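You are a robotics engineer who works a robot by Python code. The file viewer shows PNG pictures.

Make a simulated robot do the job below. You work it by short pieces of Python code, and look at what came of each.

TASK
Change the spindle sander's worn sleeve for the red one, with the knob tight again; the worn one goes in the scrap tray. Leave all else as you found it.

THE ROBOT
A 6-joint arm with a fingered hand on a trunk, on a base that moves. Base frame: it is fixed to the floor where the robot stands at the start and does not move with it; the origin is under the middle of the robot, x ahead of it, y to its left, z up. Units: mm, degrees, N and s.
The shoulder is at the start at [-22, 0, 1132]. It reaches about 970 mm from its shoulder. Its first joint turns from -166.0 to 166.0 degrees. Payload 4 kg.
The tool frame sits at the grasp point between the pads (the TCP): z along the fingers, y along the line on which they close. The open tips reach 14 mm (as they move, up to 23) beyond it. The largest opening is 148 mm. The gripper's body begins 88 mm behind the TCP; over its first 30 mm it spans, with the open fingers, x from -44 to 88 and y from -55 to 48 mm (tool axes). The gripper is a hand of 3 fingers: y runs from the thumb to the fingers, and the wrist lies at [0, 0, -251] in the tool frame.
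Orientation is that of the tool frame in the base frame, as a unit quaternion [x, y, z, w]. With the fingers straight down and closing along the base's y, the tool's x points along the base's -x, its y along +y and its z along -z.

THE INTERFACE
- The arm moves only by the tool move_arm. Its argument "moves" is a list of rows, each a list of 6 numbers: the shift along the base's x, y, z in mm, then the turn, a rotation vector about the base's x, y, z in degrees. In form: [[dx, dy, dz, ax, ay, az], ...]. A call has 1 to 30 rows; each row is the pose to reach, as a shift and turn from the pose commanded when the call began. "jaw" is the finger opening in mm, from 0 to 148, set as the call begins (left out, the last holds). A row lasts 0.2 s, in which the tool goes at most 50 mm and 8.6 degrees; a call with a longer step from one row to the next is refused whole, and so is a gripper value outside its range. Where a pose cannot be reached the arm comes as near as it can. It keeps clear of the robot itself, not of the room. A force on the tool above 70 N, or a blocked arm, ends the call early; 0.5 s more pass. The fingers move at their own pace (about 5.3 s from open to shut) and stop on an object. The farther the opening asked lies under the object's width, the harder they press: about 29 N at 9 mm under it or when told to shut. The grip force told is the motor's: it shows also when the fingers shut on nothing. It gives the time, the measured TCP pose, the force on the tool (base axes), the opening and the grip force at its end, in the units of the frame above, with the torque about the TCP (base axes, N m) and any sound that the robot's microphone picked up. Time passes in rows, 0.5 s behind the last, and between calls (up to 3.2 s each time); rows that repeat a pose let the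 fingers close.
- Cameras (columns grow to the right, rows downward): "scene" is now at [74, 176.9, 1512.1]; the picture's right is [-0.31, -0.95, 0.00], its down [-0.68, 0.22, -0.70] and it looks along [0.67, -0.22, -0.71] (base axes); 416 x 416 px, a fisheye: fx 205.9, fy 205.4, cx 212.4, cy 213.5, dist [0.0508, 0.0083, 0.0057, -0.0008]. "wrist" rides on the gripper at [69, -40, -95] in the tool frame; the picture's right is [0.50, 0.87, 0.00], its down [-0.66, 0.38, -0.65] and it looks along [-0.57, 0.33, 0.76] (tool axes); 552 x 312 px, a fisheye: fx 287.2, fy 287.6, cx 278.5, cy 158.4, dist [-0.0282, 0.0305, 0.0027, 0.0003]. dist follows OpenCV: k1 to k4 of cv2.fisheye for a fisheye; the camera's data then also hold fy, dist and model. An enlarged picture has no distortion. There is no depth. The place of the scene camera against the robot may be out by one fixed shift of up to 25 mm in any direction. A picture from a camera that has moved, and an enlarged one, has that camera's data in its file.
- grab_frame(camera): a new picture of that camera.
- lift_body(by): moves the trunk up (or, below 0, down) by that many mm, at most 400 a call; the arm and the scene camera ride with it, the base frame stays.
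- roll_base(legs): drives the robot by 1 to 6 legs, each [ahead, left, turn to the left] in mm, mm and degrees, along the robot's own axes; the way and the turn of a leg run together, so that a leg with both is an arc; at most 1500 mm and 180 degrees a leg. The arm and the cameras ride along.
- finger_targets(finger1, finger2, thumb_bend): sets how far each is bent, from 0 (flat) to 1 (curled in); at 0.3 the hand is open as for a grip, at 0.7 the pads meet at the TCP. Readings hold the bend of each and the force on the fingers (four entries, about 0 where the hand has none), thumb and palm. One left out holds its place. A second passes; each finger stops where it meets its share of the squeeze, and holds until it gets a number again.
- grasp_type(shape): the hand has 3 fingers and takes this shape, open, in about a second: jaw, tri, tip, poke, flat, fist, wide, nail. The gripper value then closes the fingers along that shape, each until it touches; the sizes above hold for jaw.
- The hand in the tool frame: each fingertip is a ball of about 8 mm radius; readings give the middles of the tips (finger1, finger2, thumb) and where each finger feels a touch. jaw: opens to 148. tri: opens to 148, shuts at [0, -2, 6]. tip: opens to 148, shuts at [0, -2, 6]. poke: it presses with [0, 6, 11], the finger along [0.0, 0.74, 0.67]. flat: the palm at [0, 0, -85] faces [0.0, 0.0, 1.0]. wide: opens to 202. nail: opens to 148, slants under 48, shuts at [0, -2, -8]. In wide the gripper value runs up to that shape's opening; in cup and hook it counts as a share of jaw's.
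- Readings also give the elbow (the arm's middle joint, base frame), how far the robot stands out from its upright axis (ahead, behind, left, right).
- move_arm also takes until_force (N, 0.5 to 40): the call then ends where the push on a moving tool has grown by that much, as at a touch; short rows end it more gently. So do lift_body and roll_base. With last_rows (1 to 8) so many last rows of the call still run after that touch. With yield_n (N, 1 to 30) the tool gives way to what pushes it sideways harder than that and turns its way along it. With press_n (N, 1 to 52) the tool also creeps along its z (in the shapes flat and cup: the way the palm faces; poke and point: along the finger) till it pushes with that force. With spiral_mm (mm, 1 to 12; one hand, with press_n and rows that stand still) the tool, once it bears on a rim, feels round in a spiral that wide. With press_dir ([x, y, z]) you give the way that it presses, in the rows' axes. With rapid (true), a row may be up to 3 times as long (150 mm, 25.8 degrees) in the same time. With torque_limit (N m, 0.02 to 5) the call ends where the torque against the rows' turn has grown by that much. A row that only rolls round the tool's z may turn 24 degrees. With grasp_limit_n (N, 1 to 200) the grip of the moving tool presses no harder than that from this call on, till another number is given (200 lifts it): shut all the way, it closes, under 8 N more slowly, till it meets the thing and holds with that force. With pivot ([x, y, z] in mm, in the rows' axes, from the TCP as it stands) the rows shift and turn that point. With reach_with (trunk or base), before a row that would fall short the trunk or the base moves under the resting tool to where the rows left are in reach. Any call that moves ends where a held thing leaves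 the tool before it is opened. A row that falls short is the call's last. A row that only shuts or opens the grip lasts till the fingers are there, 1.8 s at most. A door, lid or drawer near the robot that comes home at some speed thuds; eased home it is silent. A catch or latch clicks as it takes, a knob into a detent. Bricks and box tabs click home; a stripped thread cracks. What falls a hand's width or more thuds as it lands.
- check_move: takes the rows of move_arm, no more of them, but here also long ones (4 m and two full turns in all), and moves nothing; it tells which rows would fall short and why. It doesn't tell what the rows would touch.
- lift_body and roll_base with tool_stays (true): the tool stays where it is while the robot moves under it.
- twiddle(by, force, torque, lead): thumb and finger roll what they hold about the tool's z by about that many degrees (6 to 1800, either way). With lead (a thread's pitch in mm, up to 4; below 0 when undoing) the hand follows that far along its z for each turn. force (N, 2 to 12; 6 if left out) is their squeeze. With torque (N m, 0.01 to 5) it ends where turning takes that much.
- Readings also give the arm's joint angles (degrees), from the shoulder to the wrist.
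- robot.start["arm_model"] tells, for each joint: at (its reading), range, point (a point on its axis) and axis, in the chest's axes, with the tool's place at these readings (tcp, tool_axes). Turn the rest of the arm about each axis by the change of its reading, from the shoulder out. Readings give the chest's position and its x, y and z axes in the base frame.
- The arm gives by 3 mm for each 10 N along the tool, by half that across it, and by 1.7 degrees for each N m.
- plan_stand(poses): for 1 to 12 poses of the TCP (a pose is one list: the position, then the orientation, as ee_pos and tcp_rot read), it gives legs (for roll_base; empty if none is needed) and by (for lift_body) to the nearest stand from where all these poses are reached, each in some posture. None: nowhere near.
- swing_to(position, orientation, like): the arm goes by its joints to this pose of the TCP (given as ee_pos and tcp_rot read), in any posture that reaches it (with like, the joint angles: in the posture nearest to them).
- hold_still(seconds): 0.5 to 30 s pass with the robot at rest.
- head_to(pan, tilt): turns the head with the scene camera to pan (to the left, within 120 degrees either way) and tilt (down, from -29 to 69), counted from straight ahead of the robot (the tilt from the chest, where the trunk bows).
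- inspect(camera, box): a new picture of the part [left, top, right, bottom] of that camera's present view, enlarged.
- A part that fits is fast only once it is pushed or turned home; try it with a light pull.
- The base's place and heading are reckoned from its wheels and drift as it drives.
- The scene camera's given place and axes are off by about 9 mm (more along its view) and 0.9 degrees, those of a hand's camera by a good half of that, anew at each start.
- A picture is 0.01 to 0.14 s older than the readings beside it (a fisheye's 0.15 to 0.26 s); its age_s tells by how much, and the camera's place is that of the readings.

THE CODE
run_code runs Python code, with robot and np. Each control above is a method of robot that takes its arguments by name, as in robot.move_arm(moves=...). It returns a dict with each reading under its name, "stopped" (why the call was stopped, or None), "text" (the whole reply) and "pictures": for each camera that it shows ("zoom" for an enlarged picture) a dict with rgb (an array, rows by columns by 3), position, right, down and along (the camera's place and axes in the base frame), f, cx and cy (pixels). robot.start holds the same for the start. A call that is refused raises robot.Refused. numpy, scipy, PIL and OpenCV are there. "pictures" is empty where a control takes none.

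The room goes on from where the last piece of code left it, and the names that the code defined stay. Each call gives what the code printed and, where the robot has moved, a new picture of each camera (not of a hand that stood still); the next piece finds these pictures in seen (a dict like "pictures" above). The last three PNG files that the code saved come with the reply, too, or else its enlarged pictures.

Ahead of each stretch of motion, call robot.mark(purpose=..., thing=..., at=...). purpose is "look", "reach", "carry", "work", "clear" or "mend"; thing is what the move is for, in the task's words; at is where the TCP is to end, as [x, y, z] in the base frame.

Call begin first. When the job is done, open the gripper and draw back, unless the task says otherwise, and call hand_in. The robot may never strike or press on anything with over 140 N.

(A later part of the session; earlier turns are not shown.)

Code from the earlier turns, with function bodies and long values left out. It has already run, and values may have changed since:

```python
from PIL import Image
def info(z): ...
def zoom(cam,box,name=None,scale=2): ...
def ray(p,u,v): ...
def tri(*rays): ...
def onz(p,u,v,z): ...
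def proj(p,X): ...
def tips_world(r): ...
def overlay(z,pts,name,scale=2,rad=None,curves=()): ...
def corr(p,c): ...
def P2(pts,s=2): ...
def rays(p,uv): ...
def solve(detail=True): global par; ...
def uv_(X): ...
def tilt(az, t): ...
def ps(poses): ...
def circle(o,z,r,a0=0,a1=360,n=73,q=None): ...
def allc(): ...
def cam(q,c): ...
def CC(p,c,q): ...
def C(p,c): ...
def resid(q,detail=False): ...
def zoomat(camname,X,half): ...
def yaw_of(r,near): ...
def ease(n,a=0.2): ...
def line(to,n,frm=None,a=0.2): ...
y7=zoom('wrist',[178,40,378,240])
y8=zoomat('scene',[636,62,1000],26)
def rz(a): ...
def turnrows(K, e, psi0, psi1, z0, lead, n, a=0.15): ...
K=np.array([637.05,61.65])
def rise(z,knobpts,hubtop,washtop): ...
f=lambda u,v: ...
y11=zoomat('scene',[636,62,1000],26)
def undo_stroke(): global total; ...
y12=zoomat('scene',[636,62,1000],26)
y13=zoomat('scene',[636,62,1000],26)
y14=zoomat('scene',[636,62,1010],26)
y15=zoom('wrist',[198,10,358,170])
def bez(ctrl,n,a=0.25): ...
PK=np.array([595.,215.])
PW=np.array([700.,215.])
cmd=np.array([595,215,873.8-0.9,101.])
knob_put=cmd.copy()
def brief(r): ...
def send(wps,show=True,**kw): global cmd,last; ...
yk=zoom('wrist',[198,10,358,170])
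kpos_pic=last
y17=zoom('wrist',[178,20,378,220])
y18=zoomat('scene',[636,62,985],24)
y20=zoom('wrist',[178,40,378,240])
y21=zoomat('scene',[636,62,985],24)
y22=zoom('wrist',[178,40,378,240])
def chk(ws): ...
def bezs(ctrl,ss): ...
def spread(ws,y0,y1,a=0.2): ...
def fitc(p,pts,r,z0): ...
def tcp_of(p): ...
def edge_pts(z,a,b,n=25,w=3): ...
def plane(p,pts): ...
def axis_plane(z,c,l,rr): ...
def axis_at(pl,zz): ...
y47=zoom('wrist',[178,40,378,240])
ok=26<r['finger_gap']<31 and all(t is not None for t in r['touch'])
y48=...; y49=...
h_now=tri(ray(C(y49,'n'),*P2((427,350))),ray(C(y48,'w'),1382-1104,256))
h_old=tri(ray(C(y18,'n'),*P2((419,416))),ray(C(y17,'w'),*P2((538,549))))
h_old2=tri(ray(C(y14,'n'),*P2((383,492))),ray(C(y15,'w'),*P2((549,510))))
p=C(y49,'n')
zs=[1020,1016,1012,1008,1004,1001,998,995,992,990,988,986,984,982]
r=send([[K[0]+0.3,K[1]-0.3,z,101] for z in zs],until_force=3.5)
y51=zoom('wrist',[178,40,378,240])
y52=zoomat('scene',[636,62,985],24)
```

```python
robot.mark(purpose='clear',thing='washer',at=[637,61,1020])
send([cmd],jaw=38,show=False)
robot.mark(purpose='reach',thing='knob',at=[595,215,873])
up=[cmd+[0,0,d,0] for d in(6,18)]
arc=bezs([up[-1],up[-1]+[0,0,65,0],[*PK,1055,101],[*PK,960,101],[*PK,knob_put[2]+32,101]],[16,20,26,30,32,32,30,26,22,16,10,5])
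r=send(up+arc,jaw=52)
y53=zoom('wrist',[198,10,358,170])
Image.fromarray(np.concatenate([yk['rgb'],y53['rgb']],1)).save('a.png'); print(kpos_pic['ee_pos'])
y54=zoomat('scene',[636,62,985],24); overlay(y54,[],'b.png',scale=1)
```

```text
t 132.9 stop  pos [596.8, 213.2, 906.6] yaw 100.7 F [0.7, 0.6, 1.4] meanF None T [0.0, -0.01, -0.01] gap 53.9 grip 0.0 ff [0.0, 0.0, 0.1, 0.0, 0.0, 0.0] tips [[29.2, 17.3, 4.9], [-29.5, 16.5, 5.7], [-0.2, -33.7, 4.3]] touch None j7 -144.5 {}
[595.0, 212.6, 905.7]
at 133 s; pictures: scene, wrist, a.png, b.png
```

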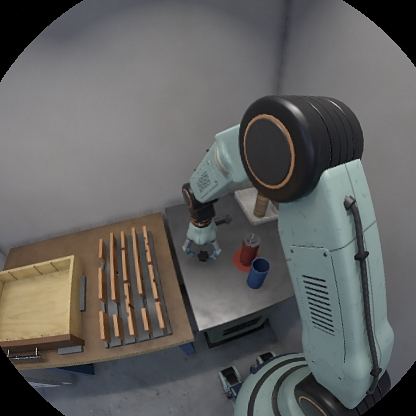

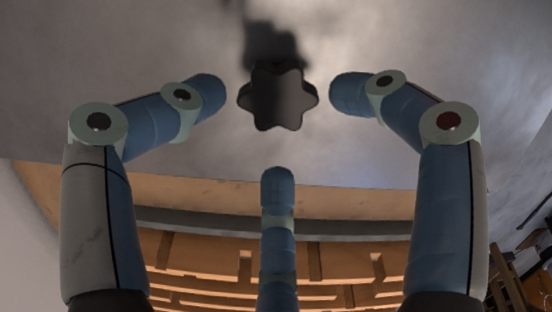

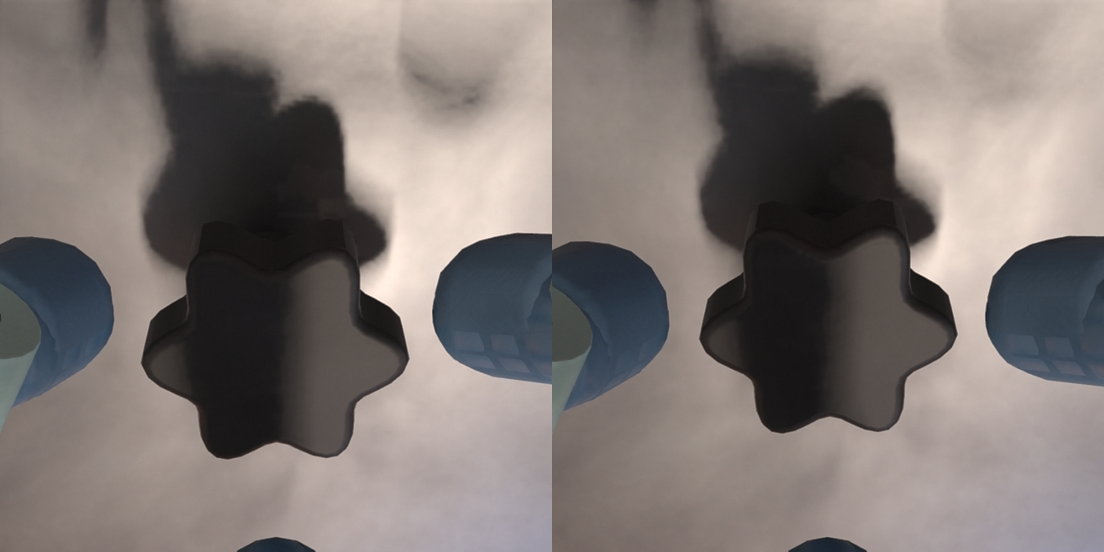

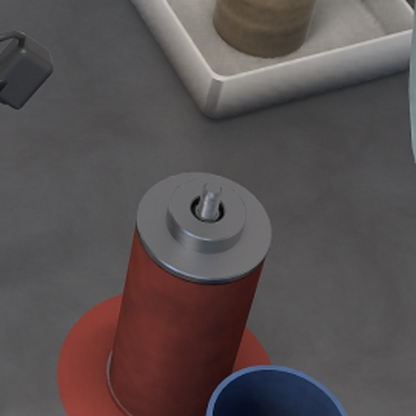

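```python
r=send(line(knob_put+[0,0,-0.5,0],5,a=0.3),jaw=43)
y55=zoom('wrist',[198,10,358,170])
r=send([cmd]*3,jaw=22,grasp_limit_n=16)
y56=zoom('wrist',[198,10,358,170])
Image.fromarray(np.concatenate([y15['rgb'][200:],y55['rgb'][200:],y56['rgb'][200:]],1)).save('a.png')
```

```text
t 134.3 stop  pos [595.2, 213.6, 874.9] yaw 100.7 F [0.4, 0.0, -1.2] meanF None T [-0.01, -0.03, -0.05] gap 42.8 grip 0.1 ff [0.0, 0.0, 0.0, 0.1, 0.0, 0.0] tips [[25.7, 15.2, 5.4], [-24.5, 14.5, 5.8], [-0.3, -30.1, 6.2]] touch None j7 -144.2 {}
t 135.4 stop  pos [595.5, 213.3, 874.9] yaw 100.7 F [-0.3, 0.6, -0.5] meanF [0.23, 0.13, 0.03] T [0.0, 0.0, -0.07] gap 33.7 grip 16.2 ff [13.7, 14.2, 0.1, 0.1, 14.3, 0.1] tips [[21.3, 12.1, 5.3], [-21.5, 12.8, 6.4], [0.6, -22.8, 5.0]] touch [[16.8, 10.5, 4.9], [-17.2, 9.9, 6.2], [0.5, -18.2, 5.7]] j7 -144.2 {}
at 135 s; pictures: scene, wrist, a.png
```

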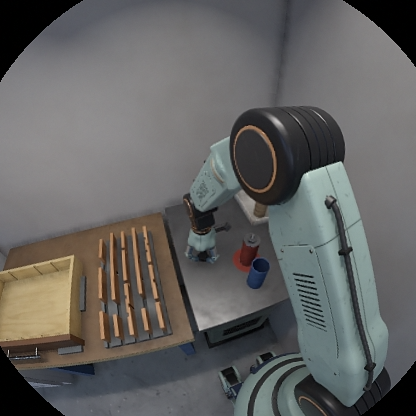

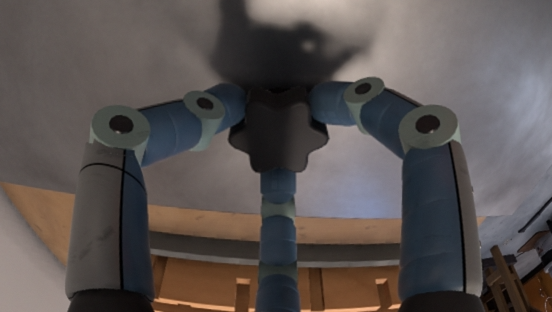

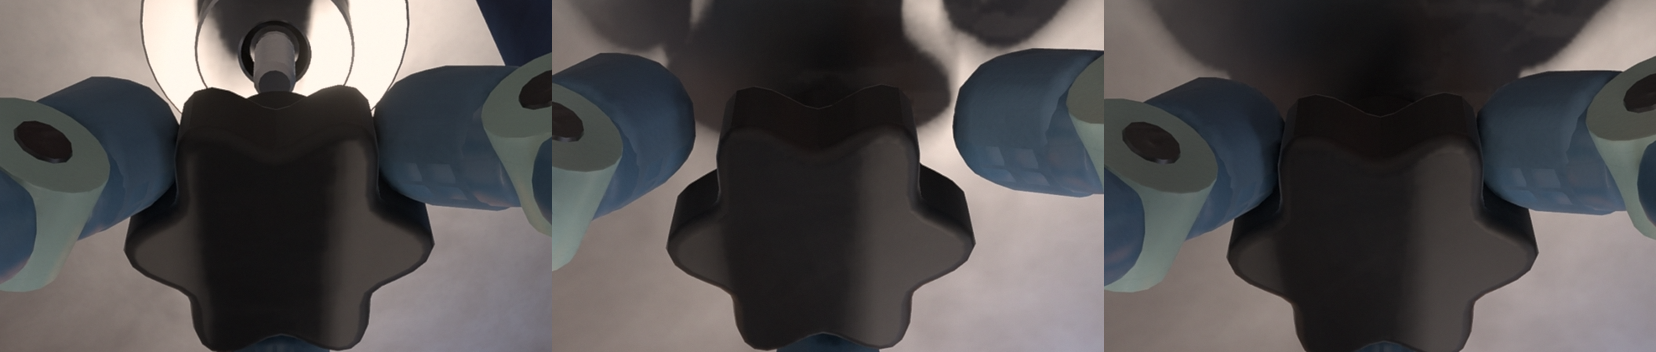

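```python
robot.mark(purpose='carry',thing='knob',at=[637,61.6,1013])
up=[cmd+[0,0,d,0] for d in(4,14,30)]
arc=bezs([up[-1],[*PK,1005,101],[*PK,1065,101],[*K,1090,101],[*K,1035,101]],[22,26,30,32,32,30,28,24,20,15,10,6])
r=send(up+arc+[[*K,1032,101],[*K,1030.5,101],[*K,1030,101]])
y57=zoom('wrist',[198,20,358,180]); y58=zoomat('scene',[636,62,1010],26)
overlay(y57,[],'a.png');overlay(y58,[],'b.png')
```

```text
t 139.1 stop  pos [637.6, 60.6, 1031.4] yaw 100.7 F [-0.3, -0.1, -0.9] meanF None T [-0.01, 0.01, -0.01] gap 33.5 grip 15.9 ff [13.8, 14.2, 0.0, 0.1, 14.4, 0.2] tips [[21.3, 12.1, 5.3], [-21.5, 12.8, 6.4], [0.6, -22.8, 5.0]] touch [[17.0, 9.0, 5.4], [-17.1, 9.6, 6.4], [0.3, -18.4, 4.6]] j7 -165.0 {}
at 139 s; pictures: scene, wrist, a.png, b.png
```

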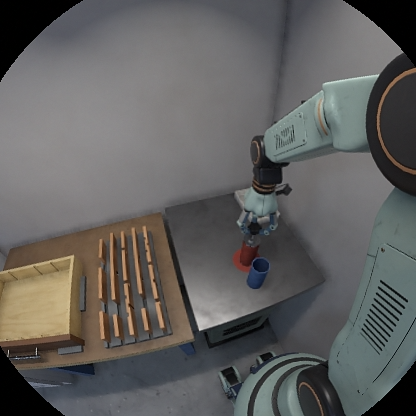

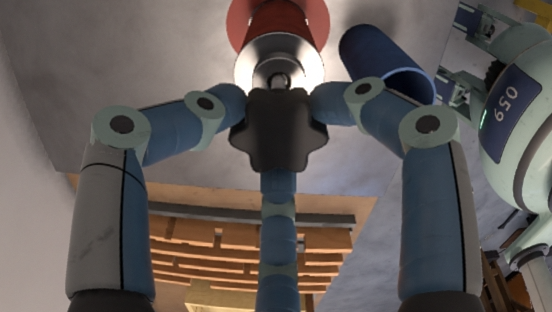

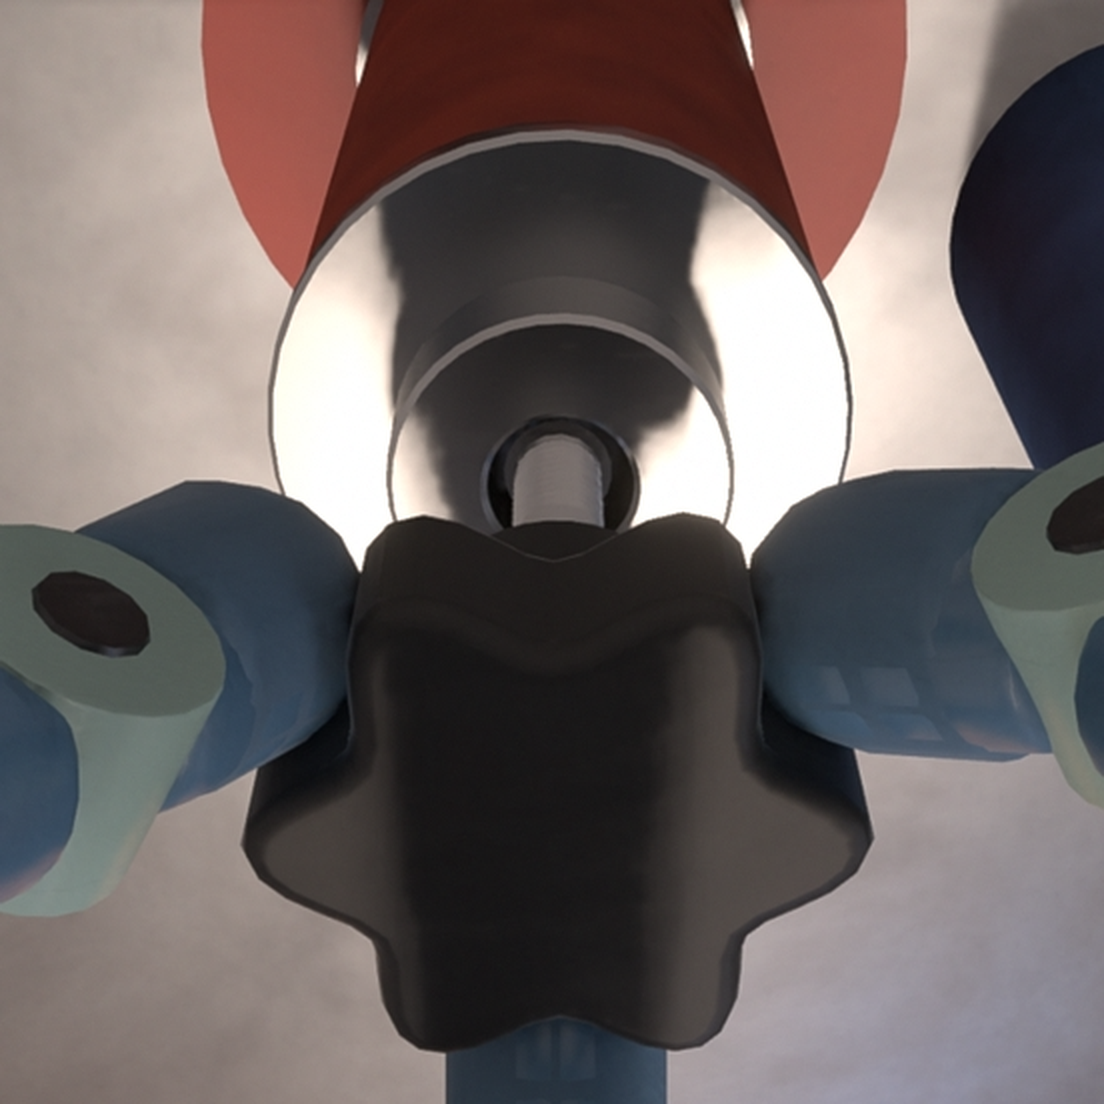

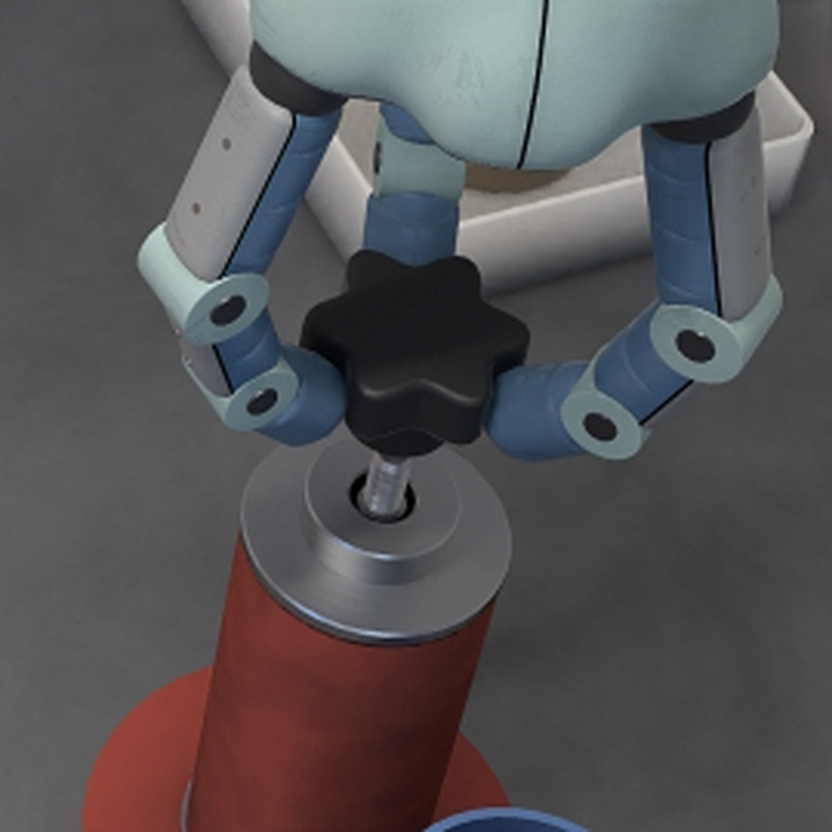

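```python
eb=np.array([-0.7,0.55]); e=rz(-101).apply([*eb,0])
zs=[1027,1024,1021.5,1019.5,1017.5,1016,1014.5,1013,1011.5,1010,1008.5,1007]
r=send([[*(K-eb),z,101] for z in zs],until_force=4); print(cmd)
y59=zoomat('scene',[636,62,1000],26)
Image.fromarray(np.concatenate([y12['rgb'][130:330,110:290],y13['rgb'][130:330,110:290],y59['rgb'][130:330,110:290]],1)).resize((1620,600),Image.LANCZOS).save('a.png')
```

```text
t 142.2 stop stopped in row 12: the force on the tool changed by as much as was ask pos [638.4, 60.8, 1012.9] yaw 100.7 F [0.2, -0.3, 2.0] meanF None T [-0.01, -0.01, 0.0] gap 32.9 grip 15.9 ff [14.2, 15.1, 0.0, 0.1, 15.0, 0.1] tips [[21.3, 12.1, 5.3], [-21.5, 12.8, 6.4], [-0.1, -23.1, 5.6]] touch [[17.0, 10.5, 4.4], [-16.9, 10.4, 5.8], [0.6, -17.1, 5.9]] j7 -165.2 {}
[ 637.75         61.1        1011.98979592  101.        ]
at 142 s; pictures: scene, wrist, a.png
```

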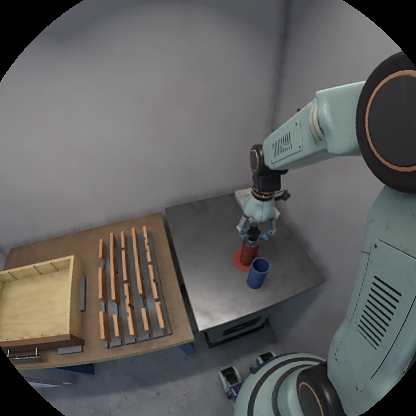

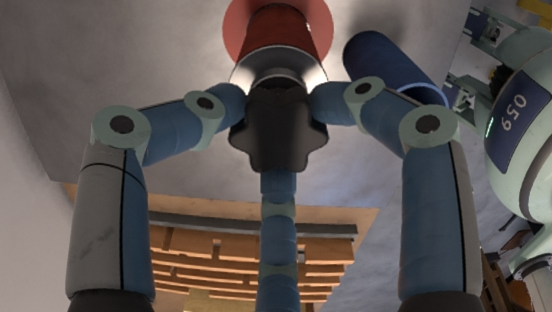

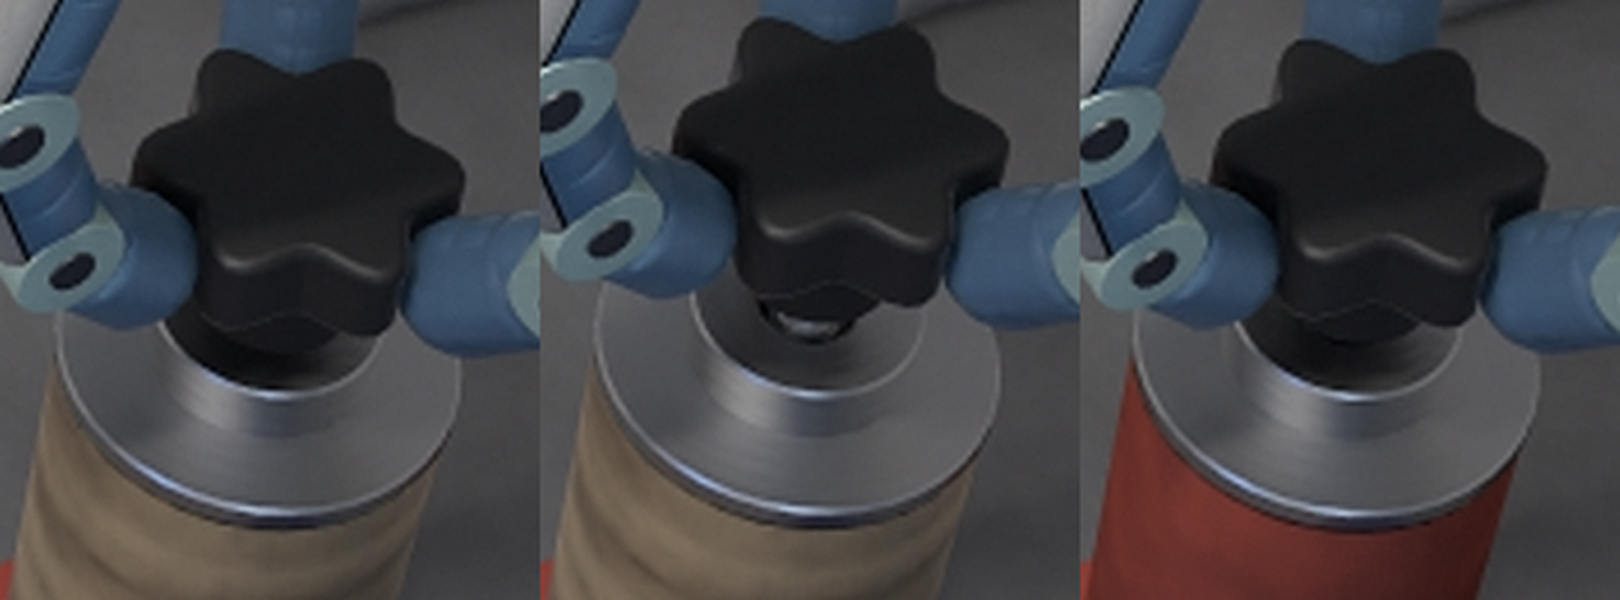

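```python
robot.mark(purpose='work',thing='knob',at=[637,61.6,1007])
z0=cmd[2]
rows=turnrows(K,e,101,-199,z0,1.5,18,a=0.22)
for i,w in enumerate(rows): w[2]-=0.9*min(1,(i+1)/2)
r=send(rows,torque_limit=0.5)
if not r['stopped']:
    r=send([cmd+[0,0,1.5,0]]+[cmd+[0,0,2.8,0]]*3)
y60=zoomat('scene',[636,62,1000],26)
Image.fromarray(np.concatenate([y12['rgb'][130:330,110:290],y59['rgb'][130:330,110:290],y60['rgb'][130:330,110:290]],1)).resize((1620,600),Image.LANCZOS).save('a.png')
```

```text
t 146.1 stop  pos [638.5, 60.2, 1008.9] yaw -199.2 F [1.1, -3.1, 3.3] meanF None T [-0.03, 0.04, 0.07] gap 32.7 grip 16.2 ff [16.5, 14.8, 0.0, 0.0, 14.3, 0.1] tips [[21.3, 12.1, 5.3], [-21.5, 12.8, 6.4], [-0.1, -23.1, 5.6]] touch [[16.3, 10.3, 5.0], [-16.8, 9.6, 5.7], [0.2, -17.9, 6.0]] j7 134.8 {}
t 146.9 stop  pos [638.0, 61.5, 1011.4] yaw -199.0 F [-0.8, -0.4, -4.5] meanF [0.32, -1.24, -4.39] T [0.0, 0.06, 0.02] gap 32.6 grip 16.0 ff [14.5, 14.6, 0.0, 0.1, 14.2, 0.0] tips [[21.3, 12.1, 5.3], [-21.5, 12.8, 6.4], [-0.1, -23.1, 5.6]] touch [[16.1, 9.8, 4.7], [-17.4, 9.7, 6.4], [-0.2, -17.7, 6.2]] j7 134.6 {}
at 147 s; pictures: scene, wrist, a.png
```

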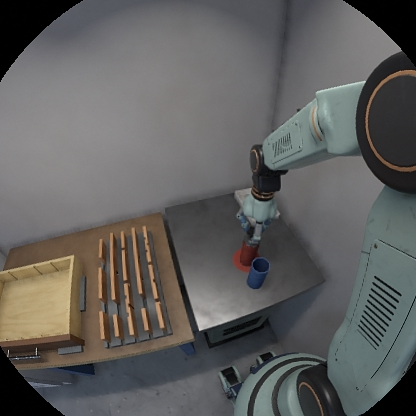

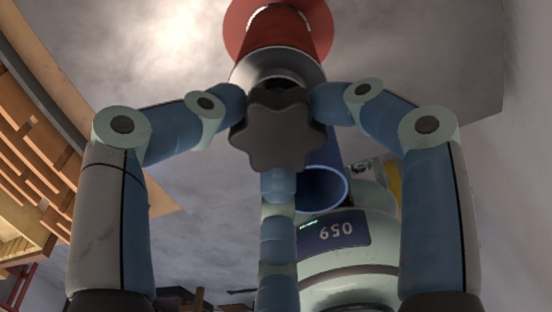

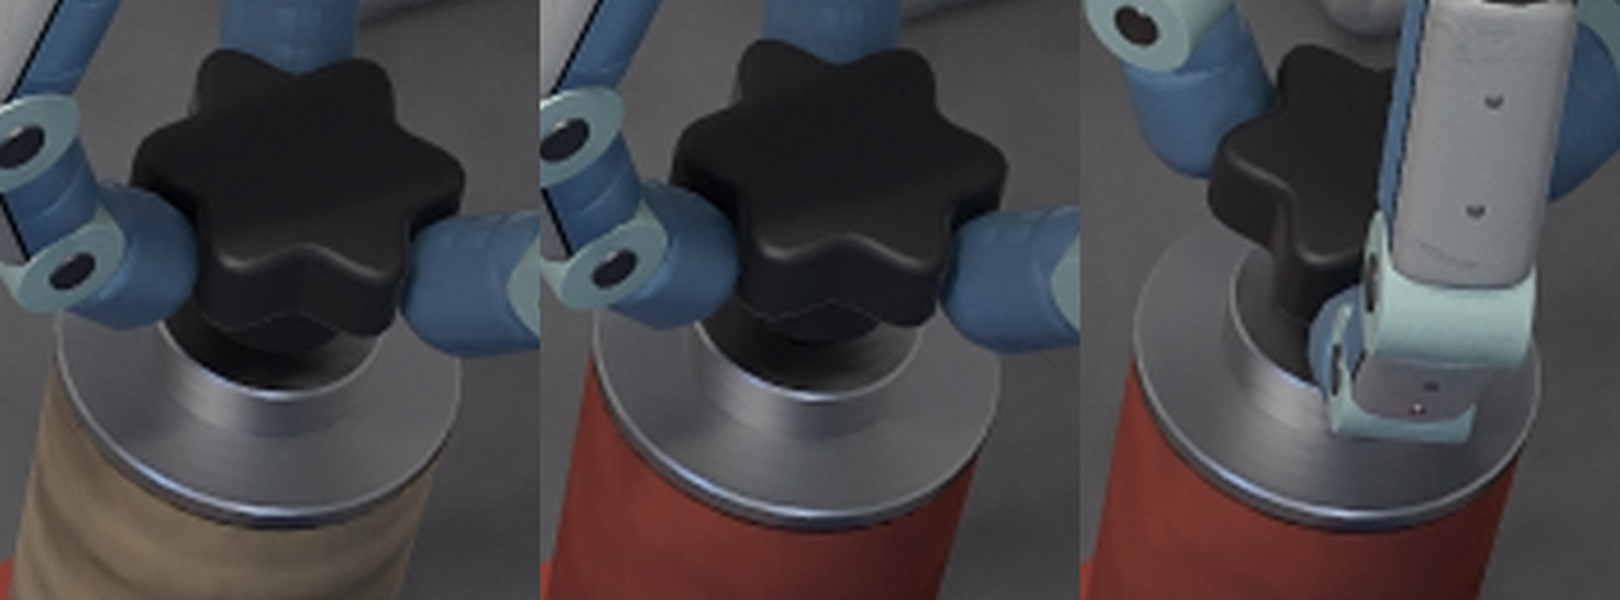

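```python
tin=300.
def regrip():
    zk=1012.6-1.5*tin/360
    send([cmd]+line([K[0],K[1],zk,101],15,a=0.15),jaw=52,show=False)
    return zk
def do_stroke(n=15):
    global tin
    zk=regrip()
    send([cmd],jaw=22,grasp_limit_n=16,show=False)
    r=send(turnrows(K,(0,0),101,-199,zk,1.5,n),torque_limit=0.3); tin+=101-cmd[3]
    return r
for i in range(2):
    r=do_stroke(); print(tin)
    if r['stopped']: break
if not r['stopped']:
    zk=regrip()
y61=zoomat('scene',[636,62,1000],26)
Image.fromarray(np.concatenate([y8['rgb'][130:330,110:290],y11['rgb'][130:330,110:290],y61['rgb'][130:330,110:290]],1)).resize((1620,600),Image.LANCZOS).save('a.png')
```

```text
t 155.9 stop  pos [637.0, 59.9, 1009.3] yaw -199.3 F [-0.7, -2.5, -1.2] meanF None T [-0.03, 0.0, 0.05] gap 35.0 grip 16.6 ff [14.9, 11.9, 0.0, 0.0, 12.3, 0.1] tips [[22.0, 11.8, 5.0], [-20.0, 12.0, 5.4], [-0.8, -24.8, 4.3]] touch [[16.9, 9.8, 5.3], [-16.4, 9.5, 5.3], [-0.2, -18.3, 5.2]] j7 134.8 {}
600.0
t 164.5 stop  pos [637.5, 60.8, 1007.9] yaw -199.0 F [-2.9, -0.7, 0.3] meanF None T [0.01, 0.08, 0.04] gap 35.8 grip 16.4 ff [13.9, 14.8, 0.0, 0.0, 12.7, 0.1] tips [[21.3, 11.8, 5.0], [-21.2, 11.4, 5.2], [0.1, -24.2, 5.5]] touch [[17.4, 9.9, 4.6], [-17.2, 8.9, 5.0], [0.4, -18.8, 4.7]] j7 134.4 {}
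900.0
at 169 s; pictures: scene, wrist, a.png
```

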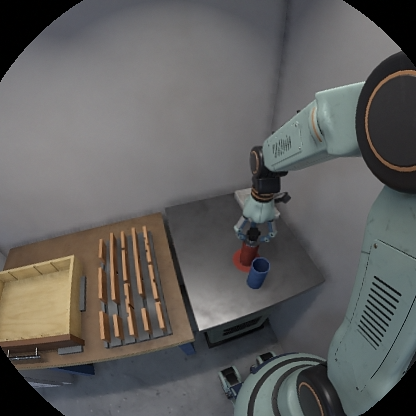

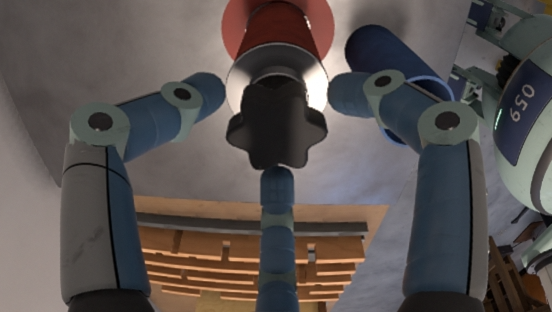

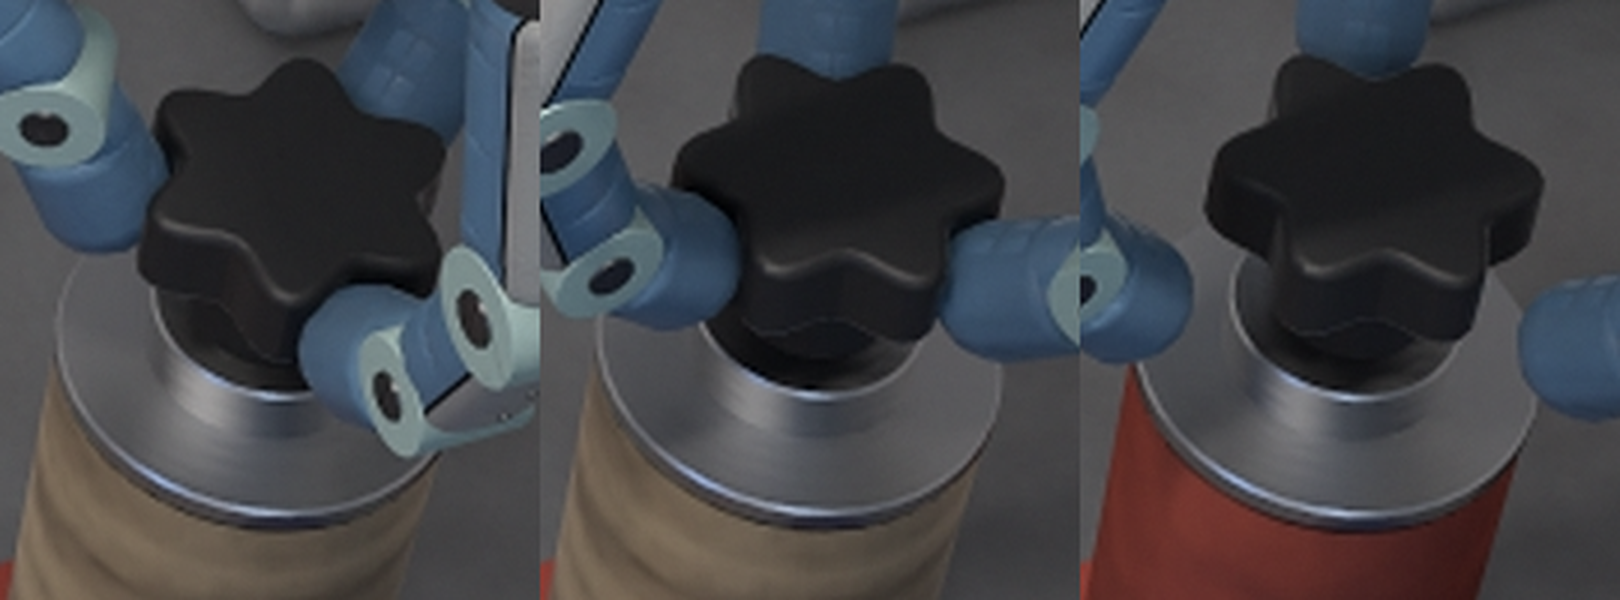

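```python
send([cmd],jaw=22,grasp_limit_n=16,show=False)
r=send(turnrows(K,(0,0),101,-199,zk,1.5,15),torque_limit=0.3); tin+=101-cmd[3]; print(tin)
if not r['stopped']:
    zk=regrip()
    r=send([cmd,cmd+[0,0,-0.4,0],cmd+[0,0,-0.8,0]],jaw=20,grasp_limit_n=200)
    r=send(turnrows(K,(0,0),101,-199,cmd[2],1.5,30,a=0.06),torque_limit=0.3); tin+=101-cmd[3]; print(tin,cmd)
    print(r['text'])
y62=zoomat('scene',[636,62,1000],26); y63=zoom('wrist',[178,40,378,240])
Image.fromarray(np.concatenate([y8['rgb'][130:330,110:290],y62['rgb'][130:330,110:290]],1)).resize((1440,800),Image.LANCZOS).save('a.png')
Image.fromarray(np.concatenate([y7['rgb'][:400,100:450],y63['rgb'][:400,100:450]],1)).resize((1400,800),Image.LANCZOS).save('b.png')
```

```text
t 173.2 stop  pos [637.1, 60.0, 1007.5] yaw -199.2 F [-2.0, -0.3, 0.4] meanF None T [-0.02, 0.05, 0.05] gap 35.0 grip 12.9 ff [10.2, 9.2, 0.0, 0.0, 11.2, 0.1] tips [[22.3, 12.3, 5.7], [-20.5, 12.2, 5.2], [0.4, -24.5, 5.7]] touch [[17.0, 10.3, 5.9], [-15.7, 9.0, 5.4], [0.2, -19.1, 5.7]] j7 134.5 {}
1200.0
t 179.0 stop  pos [637.6, 61.7, 1005.3] yaw 101.0 F [-0.3, -1.3, -0.1] meanF None T [0.03, 0.01, 0.01] gap 34.5 grip 20.0 ff [17.9, 16.5, 0.1, 0.0, 16.1, 0.0] tips [[21.9, 11.8, 5.0], [-18.8, 12.2, 5.8], [-0.2, -24.4, 5.0]] touch [[16.6, 10.1, 4.8], [-16.0, 9.6, 6.2], [-0.5, -18.5, 5.6]] j7 -165.6 {}
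t 185.4 stop  pos [636.6, 61.8, 1004.4] yaw -199.2 F [-2.8, -0.4, -0.2] meanF None T [-0.04, 0.04, 0.17] gap 35.2 grip 29.6 ff [28.0, 26.5, 0.0, 0.0, 26.4, 0.1] tips [[21.9, 11.8, 5.0], [-19.1, 12.1, 4.8], [0.3, -23.2, 5.0]] touch [[18.5, 10.1, 4.6], [-16.1, 9.9, 5.3], [0.2, -18.3, 5.4]] j7 135.0 {}
1500.0 [ 637.05   61.65 1005.55 -199.  ]
time_s: 185.4
ee_pos: [636.6, 61.8, 1004.4]
tcp_rot: [0.986, -0.167, 0.002, 0.002]
ft_force: [-2.8, -0.4, -0.2]
torque: [-0.04, 0.04, 0.17]
finger_gap: 35.2
grasp_force: 29.6
shape: jaw
bend: [0.61, 0.62, 0.61]
finger forces: [28.0, 26.5, 0.0, 0.0, 26.4, 0.1]
fingertips: [[21.9, 11.8, 5.0], [-19.1, 12.1, 4.8], [0.3, -23.2, 5.0]]
touch: [[18.5, 10.1, 4.6], [-16.1, 9.9, 5.3], [0.2, -18.3, 5.4]]
joint angles: [8.3, 14.4, 0.0, 112.2, 1.2, 46.2, 135.0]
elbow: [390.7, -59.8, 1466.2]
joints allow a turn about the tool's z of: [30.0, -300.0]
trunk travel left (down, up): [-281.0, 36.0]
robot x, y, heading: [255.1, -129.2, 34.9]
stands out: [523.0, 273.0, 355.0, 260.0]
chest position: [212.9, -159.5, 1136.4]
chest axes: [[0.813, 0.5687, -0.125], [-0.5732, 0.8194, 0.0], [0.1024, 0.0717, 0.9922]]
head pan, tilt: [-17.9, 45.5]
at 185 s; pictures: scene, wrist, a.png, b.png
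```

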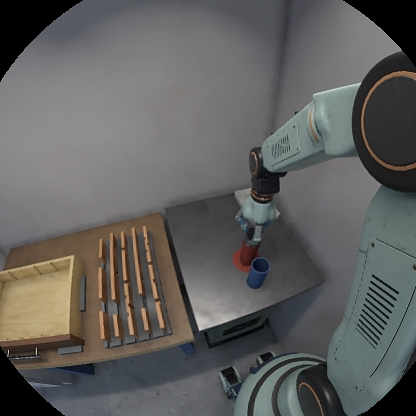

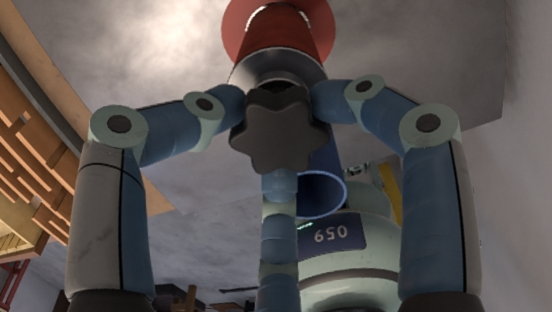

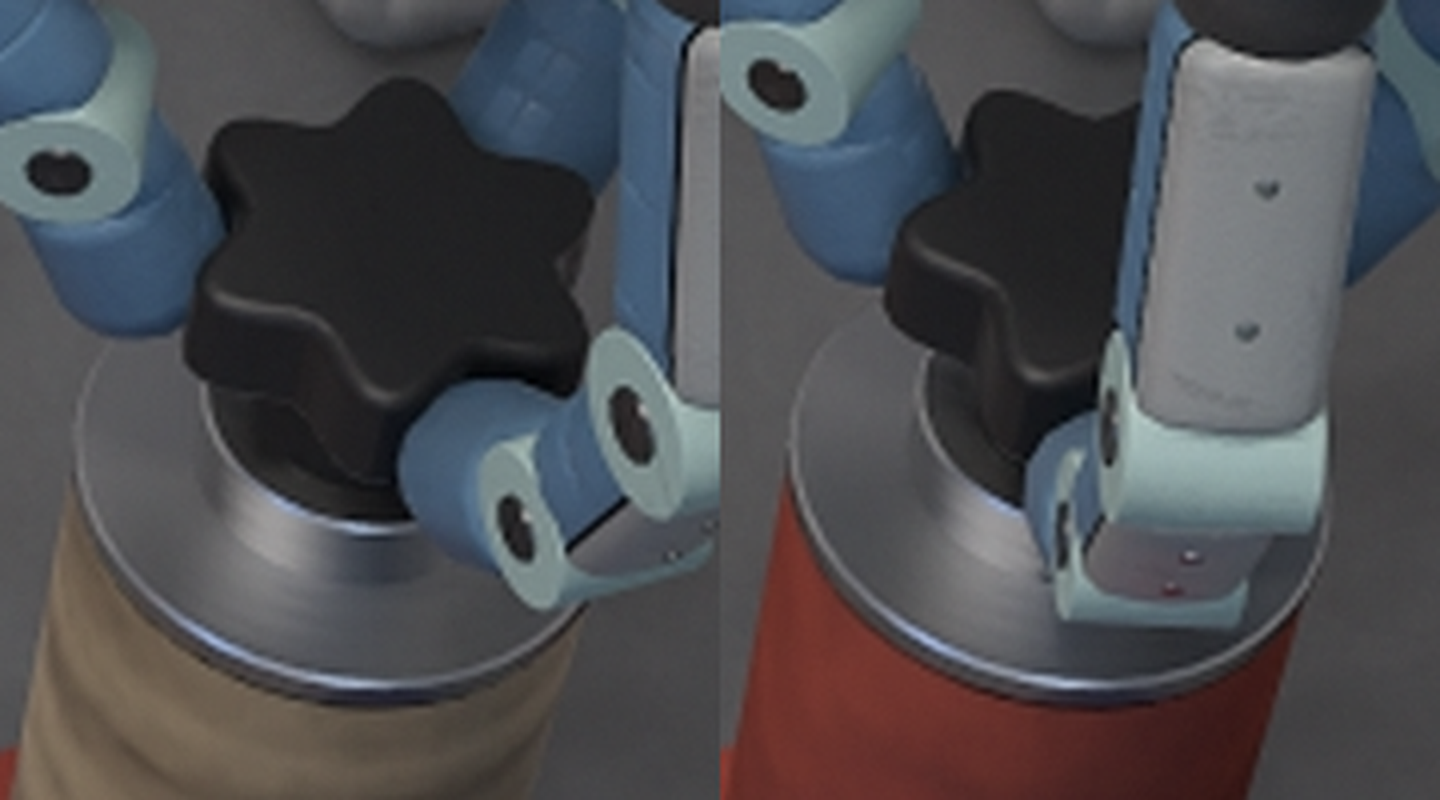

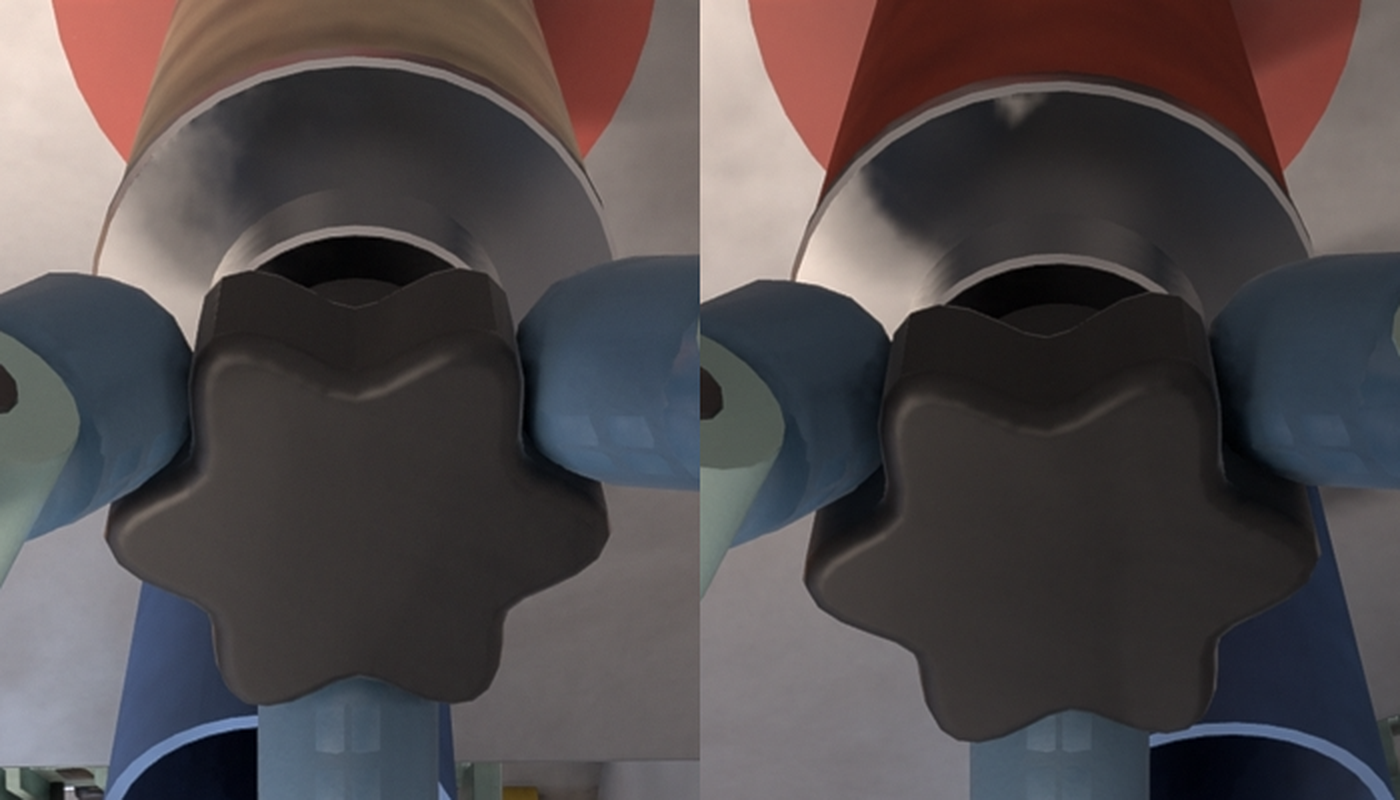

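```python
c0=cmd.copy()
r=send([c0+[0,0,-1.5*a/360,-a] for a in np.arange(2,33,2)],torque_limit=0.8); tin+=c0[3]-cmd[3]; print(tin,cmd)
print(r['text'])
y64=zoom('wrist',[178,40,378,240]);y65=zoomat('scene',[636,62,1000],26)
Image.fromarray(np.concatenate([y8['rgb'][130:330,110:290],y65['rgb'][130:330,110:290]],1)).resize((1440,800),Image.LANCZOS).save('a.png')
Image.fromarray(np.concatenate([y63['rgb'][:400,100:450],y64['rgb'][:400,100:450]],1)).resize((1400,800),Image.LANCZOS).save('b.png')
```

```text
t 188.9 stop  pos [636.7, 61.9, 1004.3] yaw -230.4 F [0.1, 3.4, 0.6] meanF None T [0.04, 0.02, 0.41] gap 35.3 grip 28.8 ff [28.0, 24.5, 0.0, 0.1, 29.3, 0.0] tips [[22.5, 10.9, 4.6], [-19.1, 12.1, 4.8], [0.3, -23.2, 5.0]] touch [[17.6, 8.5, 5.1], [-15.4, 10.3, 4.6], [0.2, -19.5, 5.2]] j7 166.0 {}
1532.0 [ 637.05         61.65       1005.41666667 -231.        ]
time_s: 188.9
ee_pos: [636.7, 61.9, 1004.3]
tcp_rot: [0.905, -0.426, -0.001, 0.001]
ft_force: [0.1, 3.4, 0.6]
torque: [0.04, 0.02, 0.41]
finger_gap: 35.3
grasp_force: 28.8
shape: jaw
bend: [0.61, 0.62, 0.6]
finger forces: [28.0, 24.5, 0.0, 0.1, 29.3, 0.0]
fingertips: [[22.5, 10.9, 4.6], [-19.1, 12.1, 4.8], [0.3, -23.2, 5.0]]
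touch: [[17.6, 8.5, 5.1], [-15.4, 10.3, 4.6], [0.2, -19.5, 5.2]]
joint angles: [8.5, 14.4, 0.0, 112.2, 1.4, 46.4, 166.0]
elbow: [389.4, -61.4, 1468.2]
joints allow a turn about the tool's z of: [0.0, -340.0]
trunk travel left (down, up): [-281.0, 36.0]
robot x, y, heading: [255.1, -129.2, 34.9]
stands out: [490.0, 273.0, 355.0, 260.0]
chest position: [213.2, -159.0, 1136.4]
chest axes: [[0.813, 0.5686, -0.1255], [-0.5732, 0.8194, -0.0003], [0.1027, 0.0722, 0.9921]]
head pan, tilt: [-17.9, 45.5]
at 189 s; pictures: scene, wrist, a.png, b.png
```

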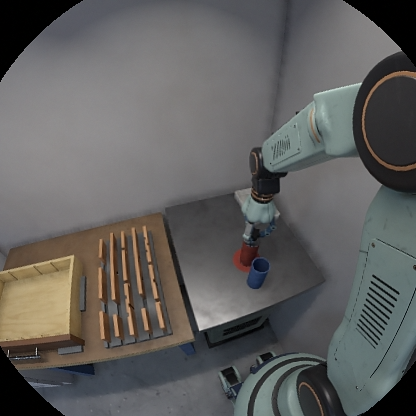

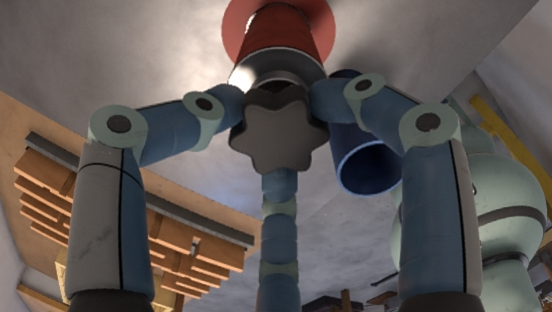

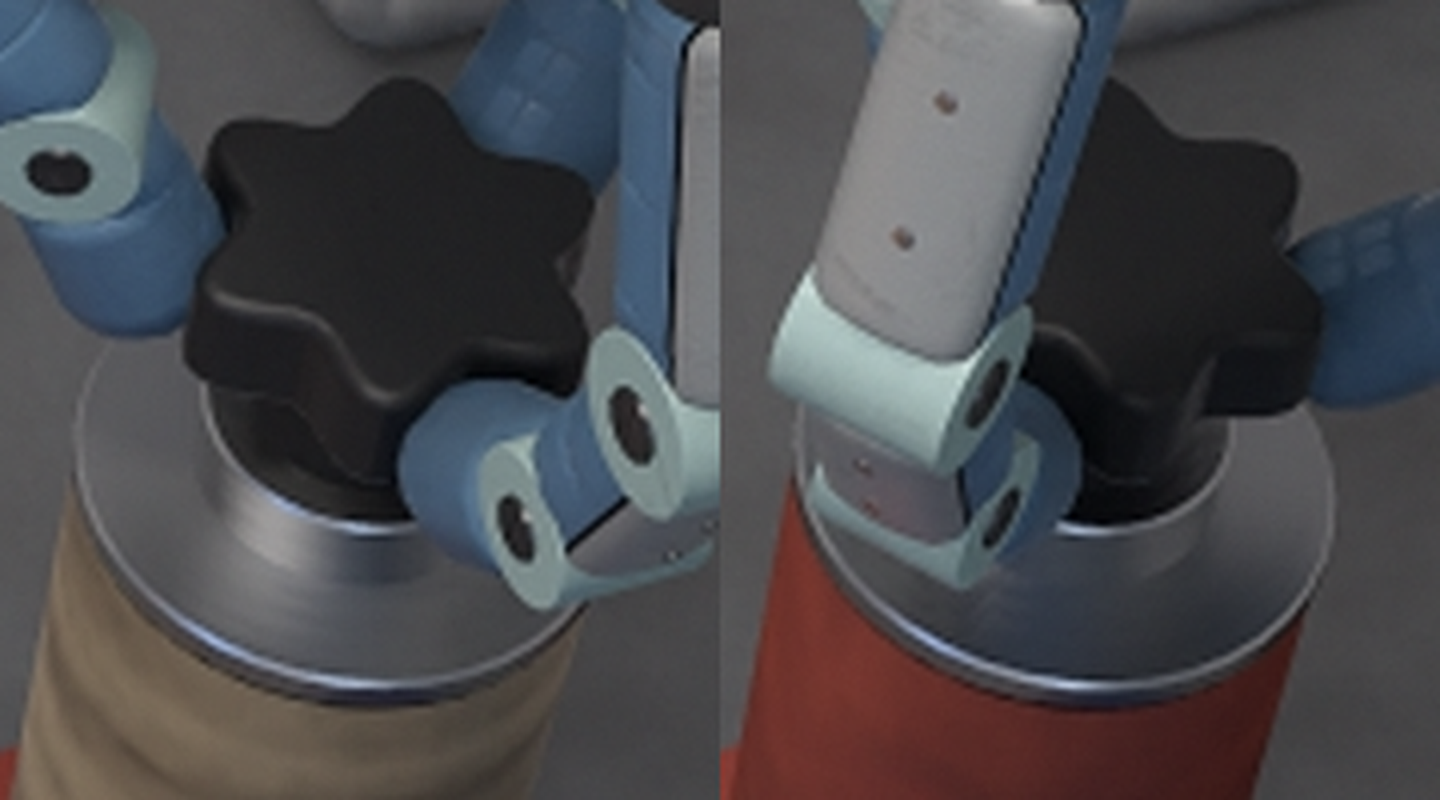

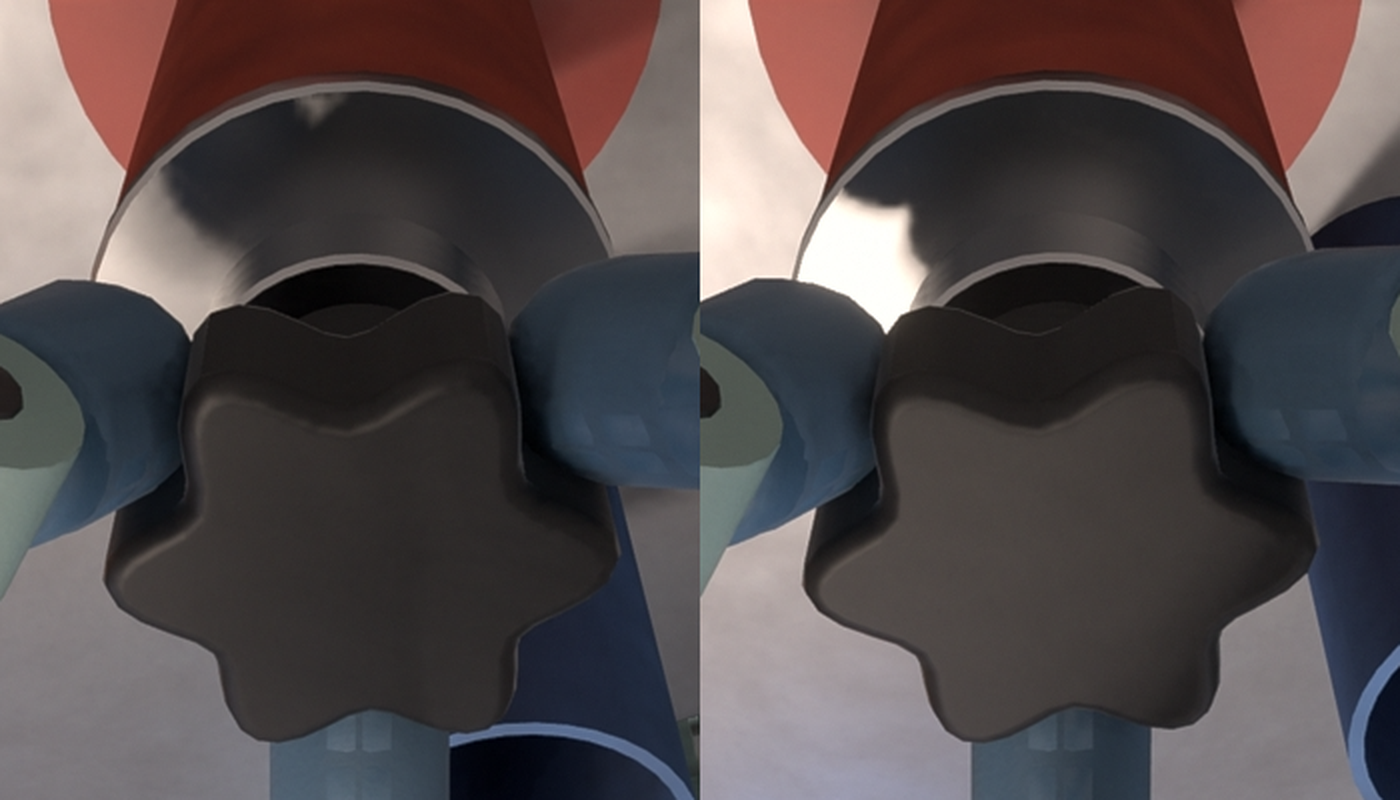

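```python
send([cmd]+line([K[0],K[1],1006.6,-165],5,a=0.3),jaw=52,show=False)
r=send([cmd,cmd+[0,0,-0.3,0],cmd+[0,0,-0.6,0]],jaw=20)
c0=cmd.copy()
r=send([c0+[0,0,-1.5*a/360,-a] for a in np.arange(1.6,48.1,1.6)],torque_limit=0.7); print(cmd)
print(r['text'])
y66=zoom('wrist',[178,40,378,240]);y67=zoomat('scene',[636,62,1000],26)
Image.fromarray(np.concatenate([y8['rgb'][130:330,110:290],y67['rgb'][130:330,110:290]],1)).resize((1440,800),Image.LANCZOS).save('a.png')
Image.fromarray(np.concatenate([y7['rgb'][:400,100:450],y66['rgb'][:400,100:450]],1)).resize((1400,800),Image.LANCZOS).save('b.png')
```

```text
t 193.6 stop  pos [637.1, 60.7, 1005.7] yaw -165.2 F [-0.6, -0.4, -3.7] meanF None T [-0.03, 0.0, -0.01] gap 36.2 grip 29.0 ff [23.8, 23.8, 0.0, 0.0, 24.2, 0.0] tips [[21.0, 11.8, 5.0], [-20.4, 12.6, 4.9], [0.2, -23.0, 5.6]] touch [[16.3, 9.8, 4.8], [-15.7, 9.8, 5.7], [-0.2, -19.0, 4.8]] j7 101.0 {}
t 201.4 stop stopped in row 21: the torque grew by the amount asked; the commanded  pos [637.6, 60.3, 1004.9] yaw -194.5 F [0.0, -2.2, -0.5] meanF None T [-0.04, 0.0, 0.66] gap 37.6 grip 28.8 ff [25.5, 27.7, 0.1, 0.0, 26.9, 0.0] tips [[21.7, 12.6, 3.1], [-20.2, 10.9, 5.8], [0.9, -24.2, 4.0]] touch [[16.9, 9.7, 3.8], [-16.6, 9.0, 4.8], [0.2, -19.2, 4.5]] j7 129.9 {}
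[ 637.05         61.65       1005.87714286 -194.48571429]
time_s: 201.4
ee_pos: [637.6, 60.3, 1004.9]
tcp_rot: [0.992, -0.126, -0.003, 0.001]
ft_force: [0.0, -2.2, -0.5]
torque: [-0.04, 0.0, 0.66]
finger_gap: 37.6
grasp_force: 28.8
shape: jaw
bend: [0.62, 0.62, 0.6]
finger forces: [25.5, 27.7, 0.1, 0.0, 26.9, 0.0]
fingertips: [[21.7, 12.6, 3.1], [-20.2, 10.9, 5.8], [0.9, -24.2, 4.0]]
touch: [[16.9, 9.7, 3.8], [-16.6, 9.0, 4.8], [0.2, -19.2, 4.5]]
joint angles: [8.6, 14.5, 0.0, 112.0, 1.6, 46.6, 129.9]
elbow: [390.8, -62.3, 1465.4]
joints allow a turn about the tool's z of: [40.0, -300.0]
trunk travel left (down, up): [-281.0, 36.0]
robot x, y, heading: [255.1, -129.2, 34.9]
stands out: [526.0, 273.0, 354.0, 260.0]
chest position: [213.3, -159.5, 1136.4]
chest axes: [[0.813, 0.5686, -0.1252], [-0.5731, 0.8195, 0.0001], [0.1027, 0.0716, 0.9921]]
head pan, tilt: [-17.9, 45.5]
stopped in row 21: the torque grew by the amount asked; the commanded pose is now the measured one
at 201 s; pictures: scene, wrist, a.png, b.png
```

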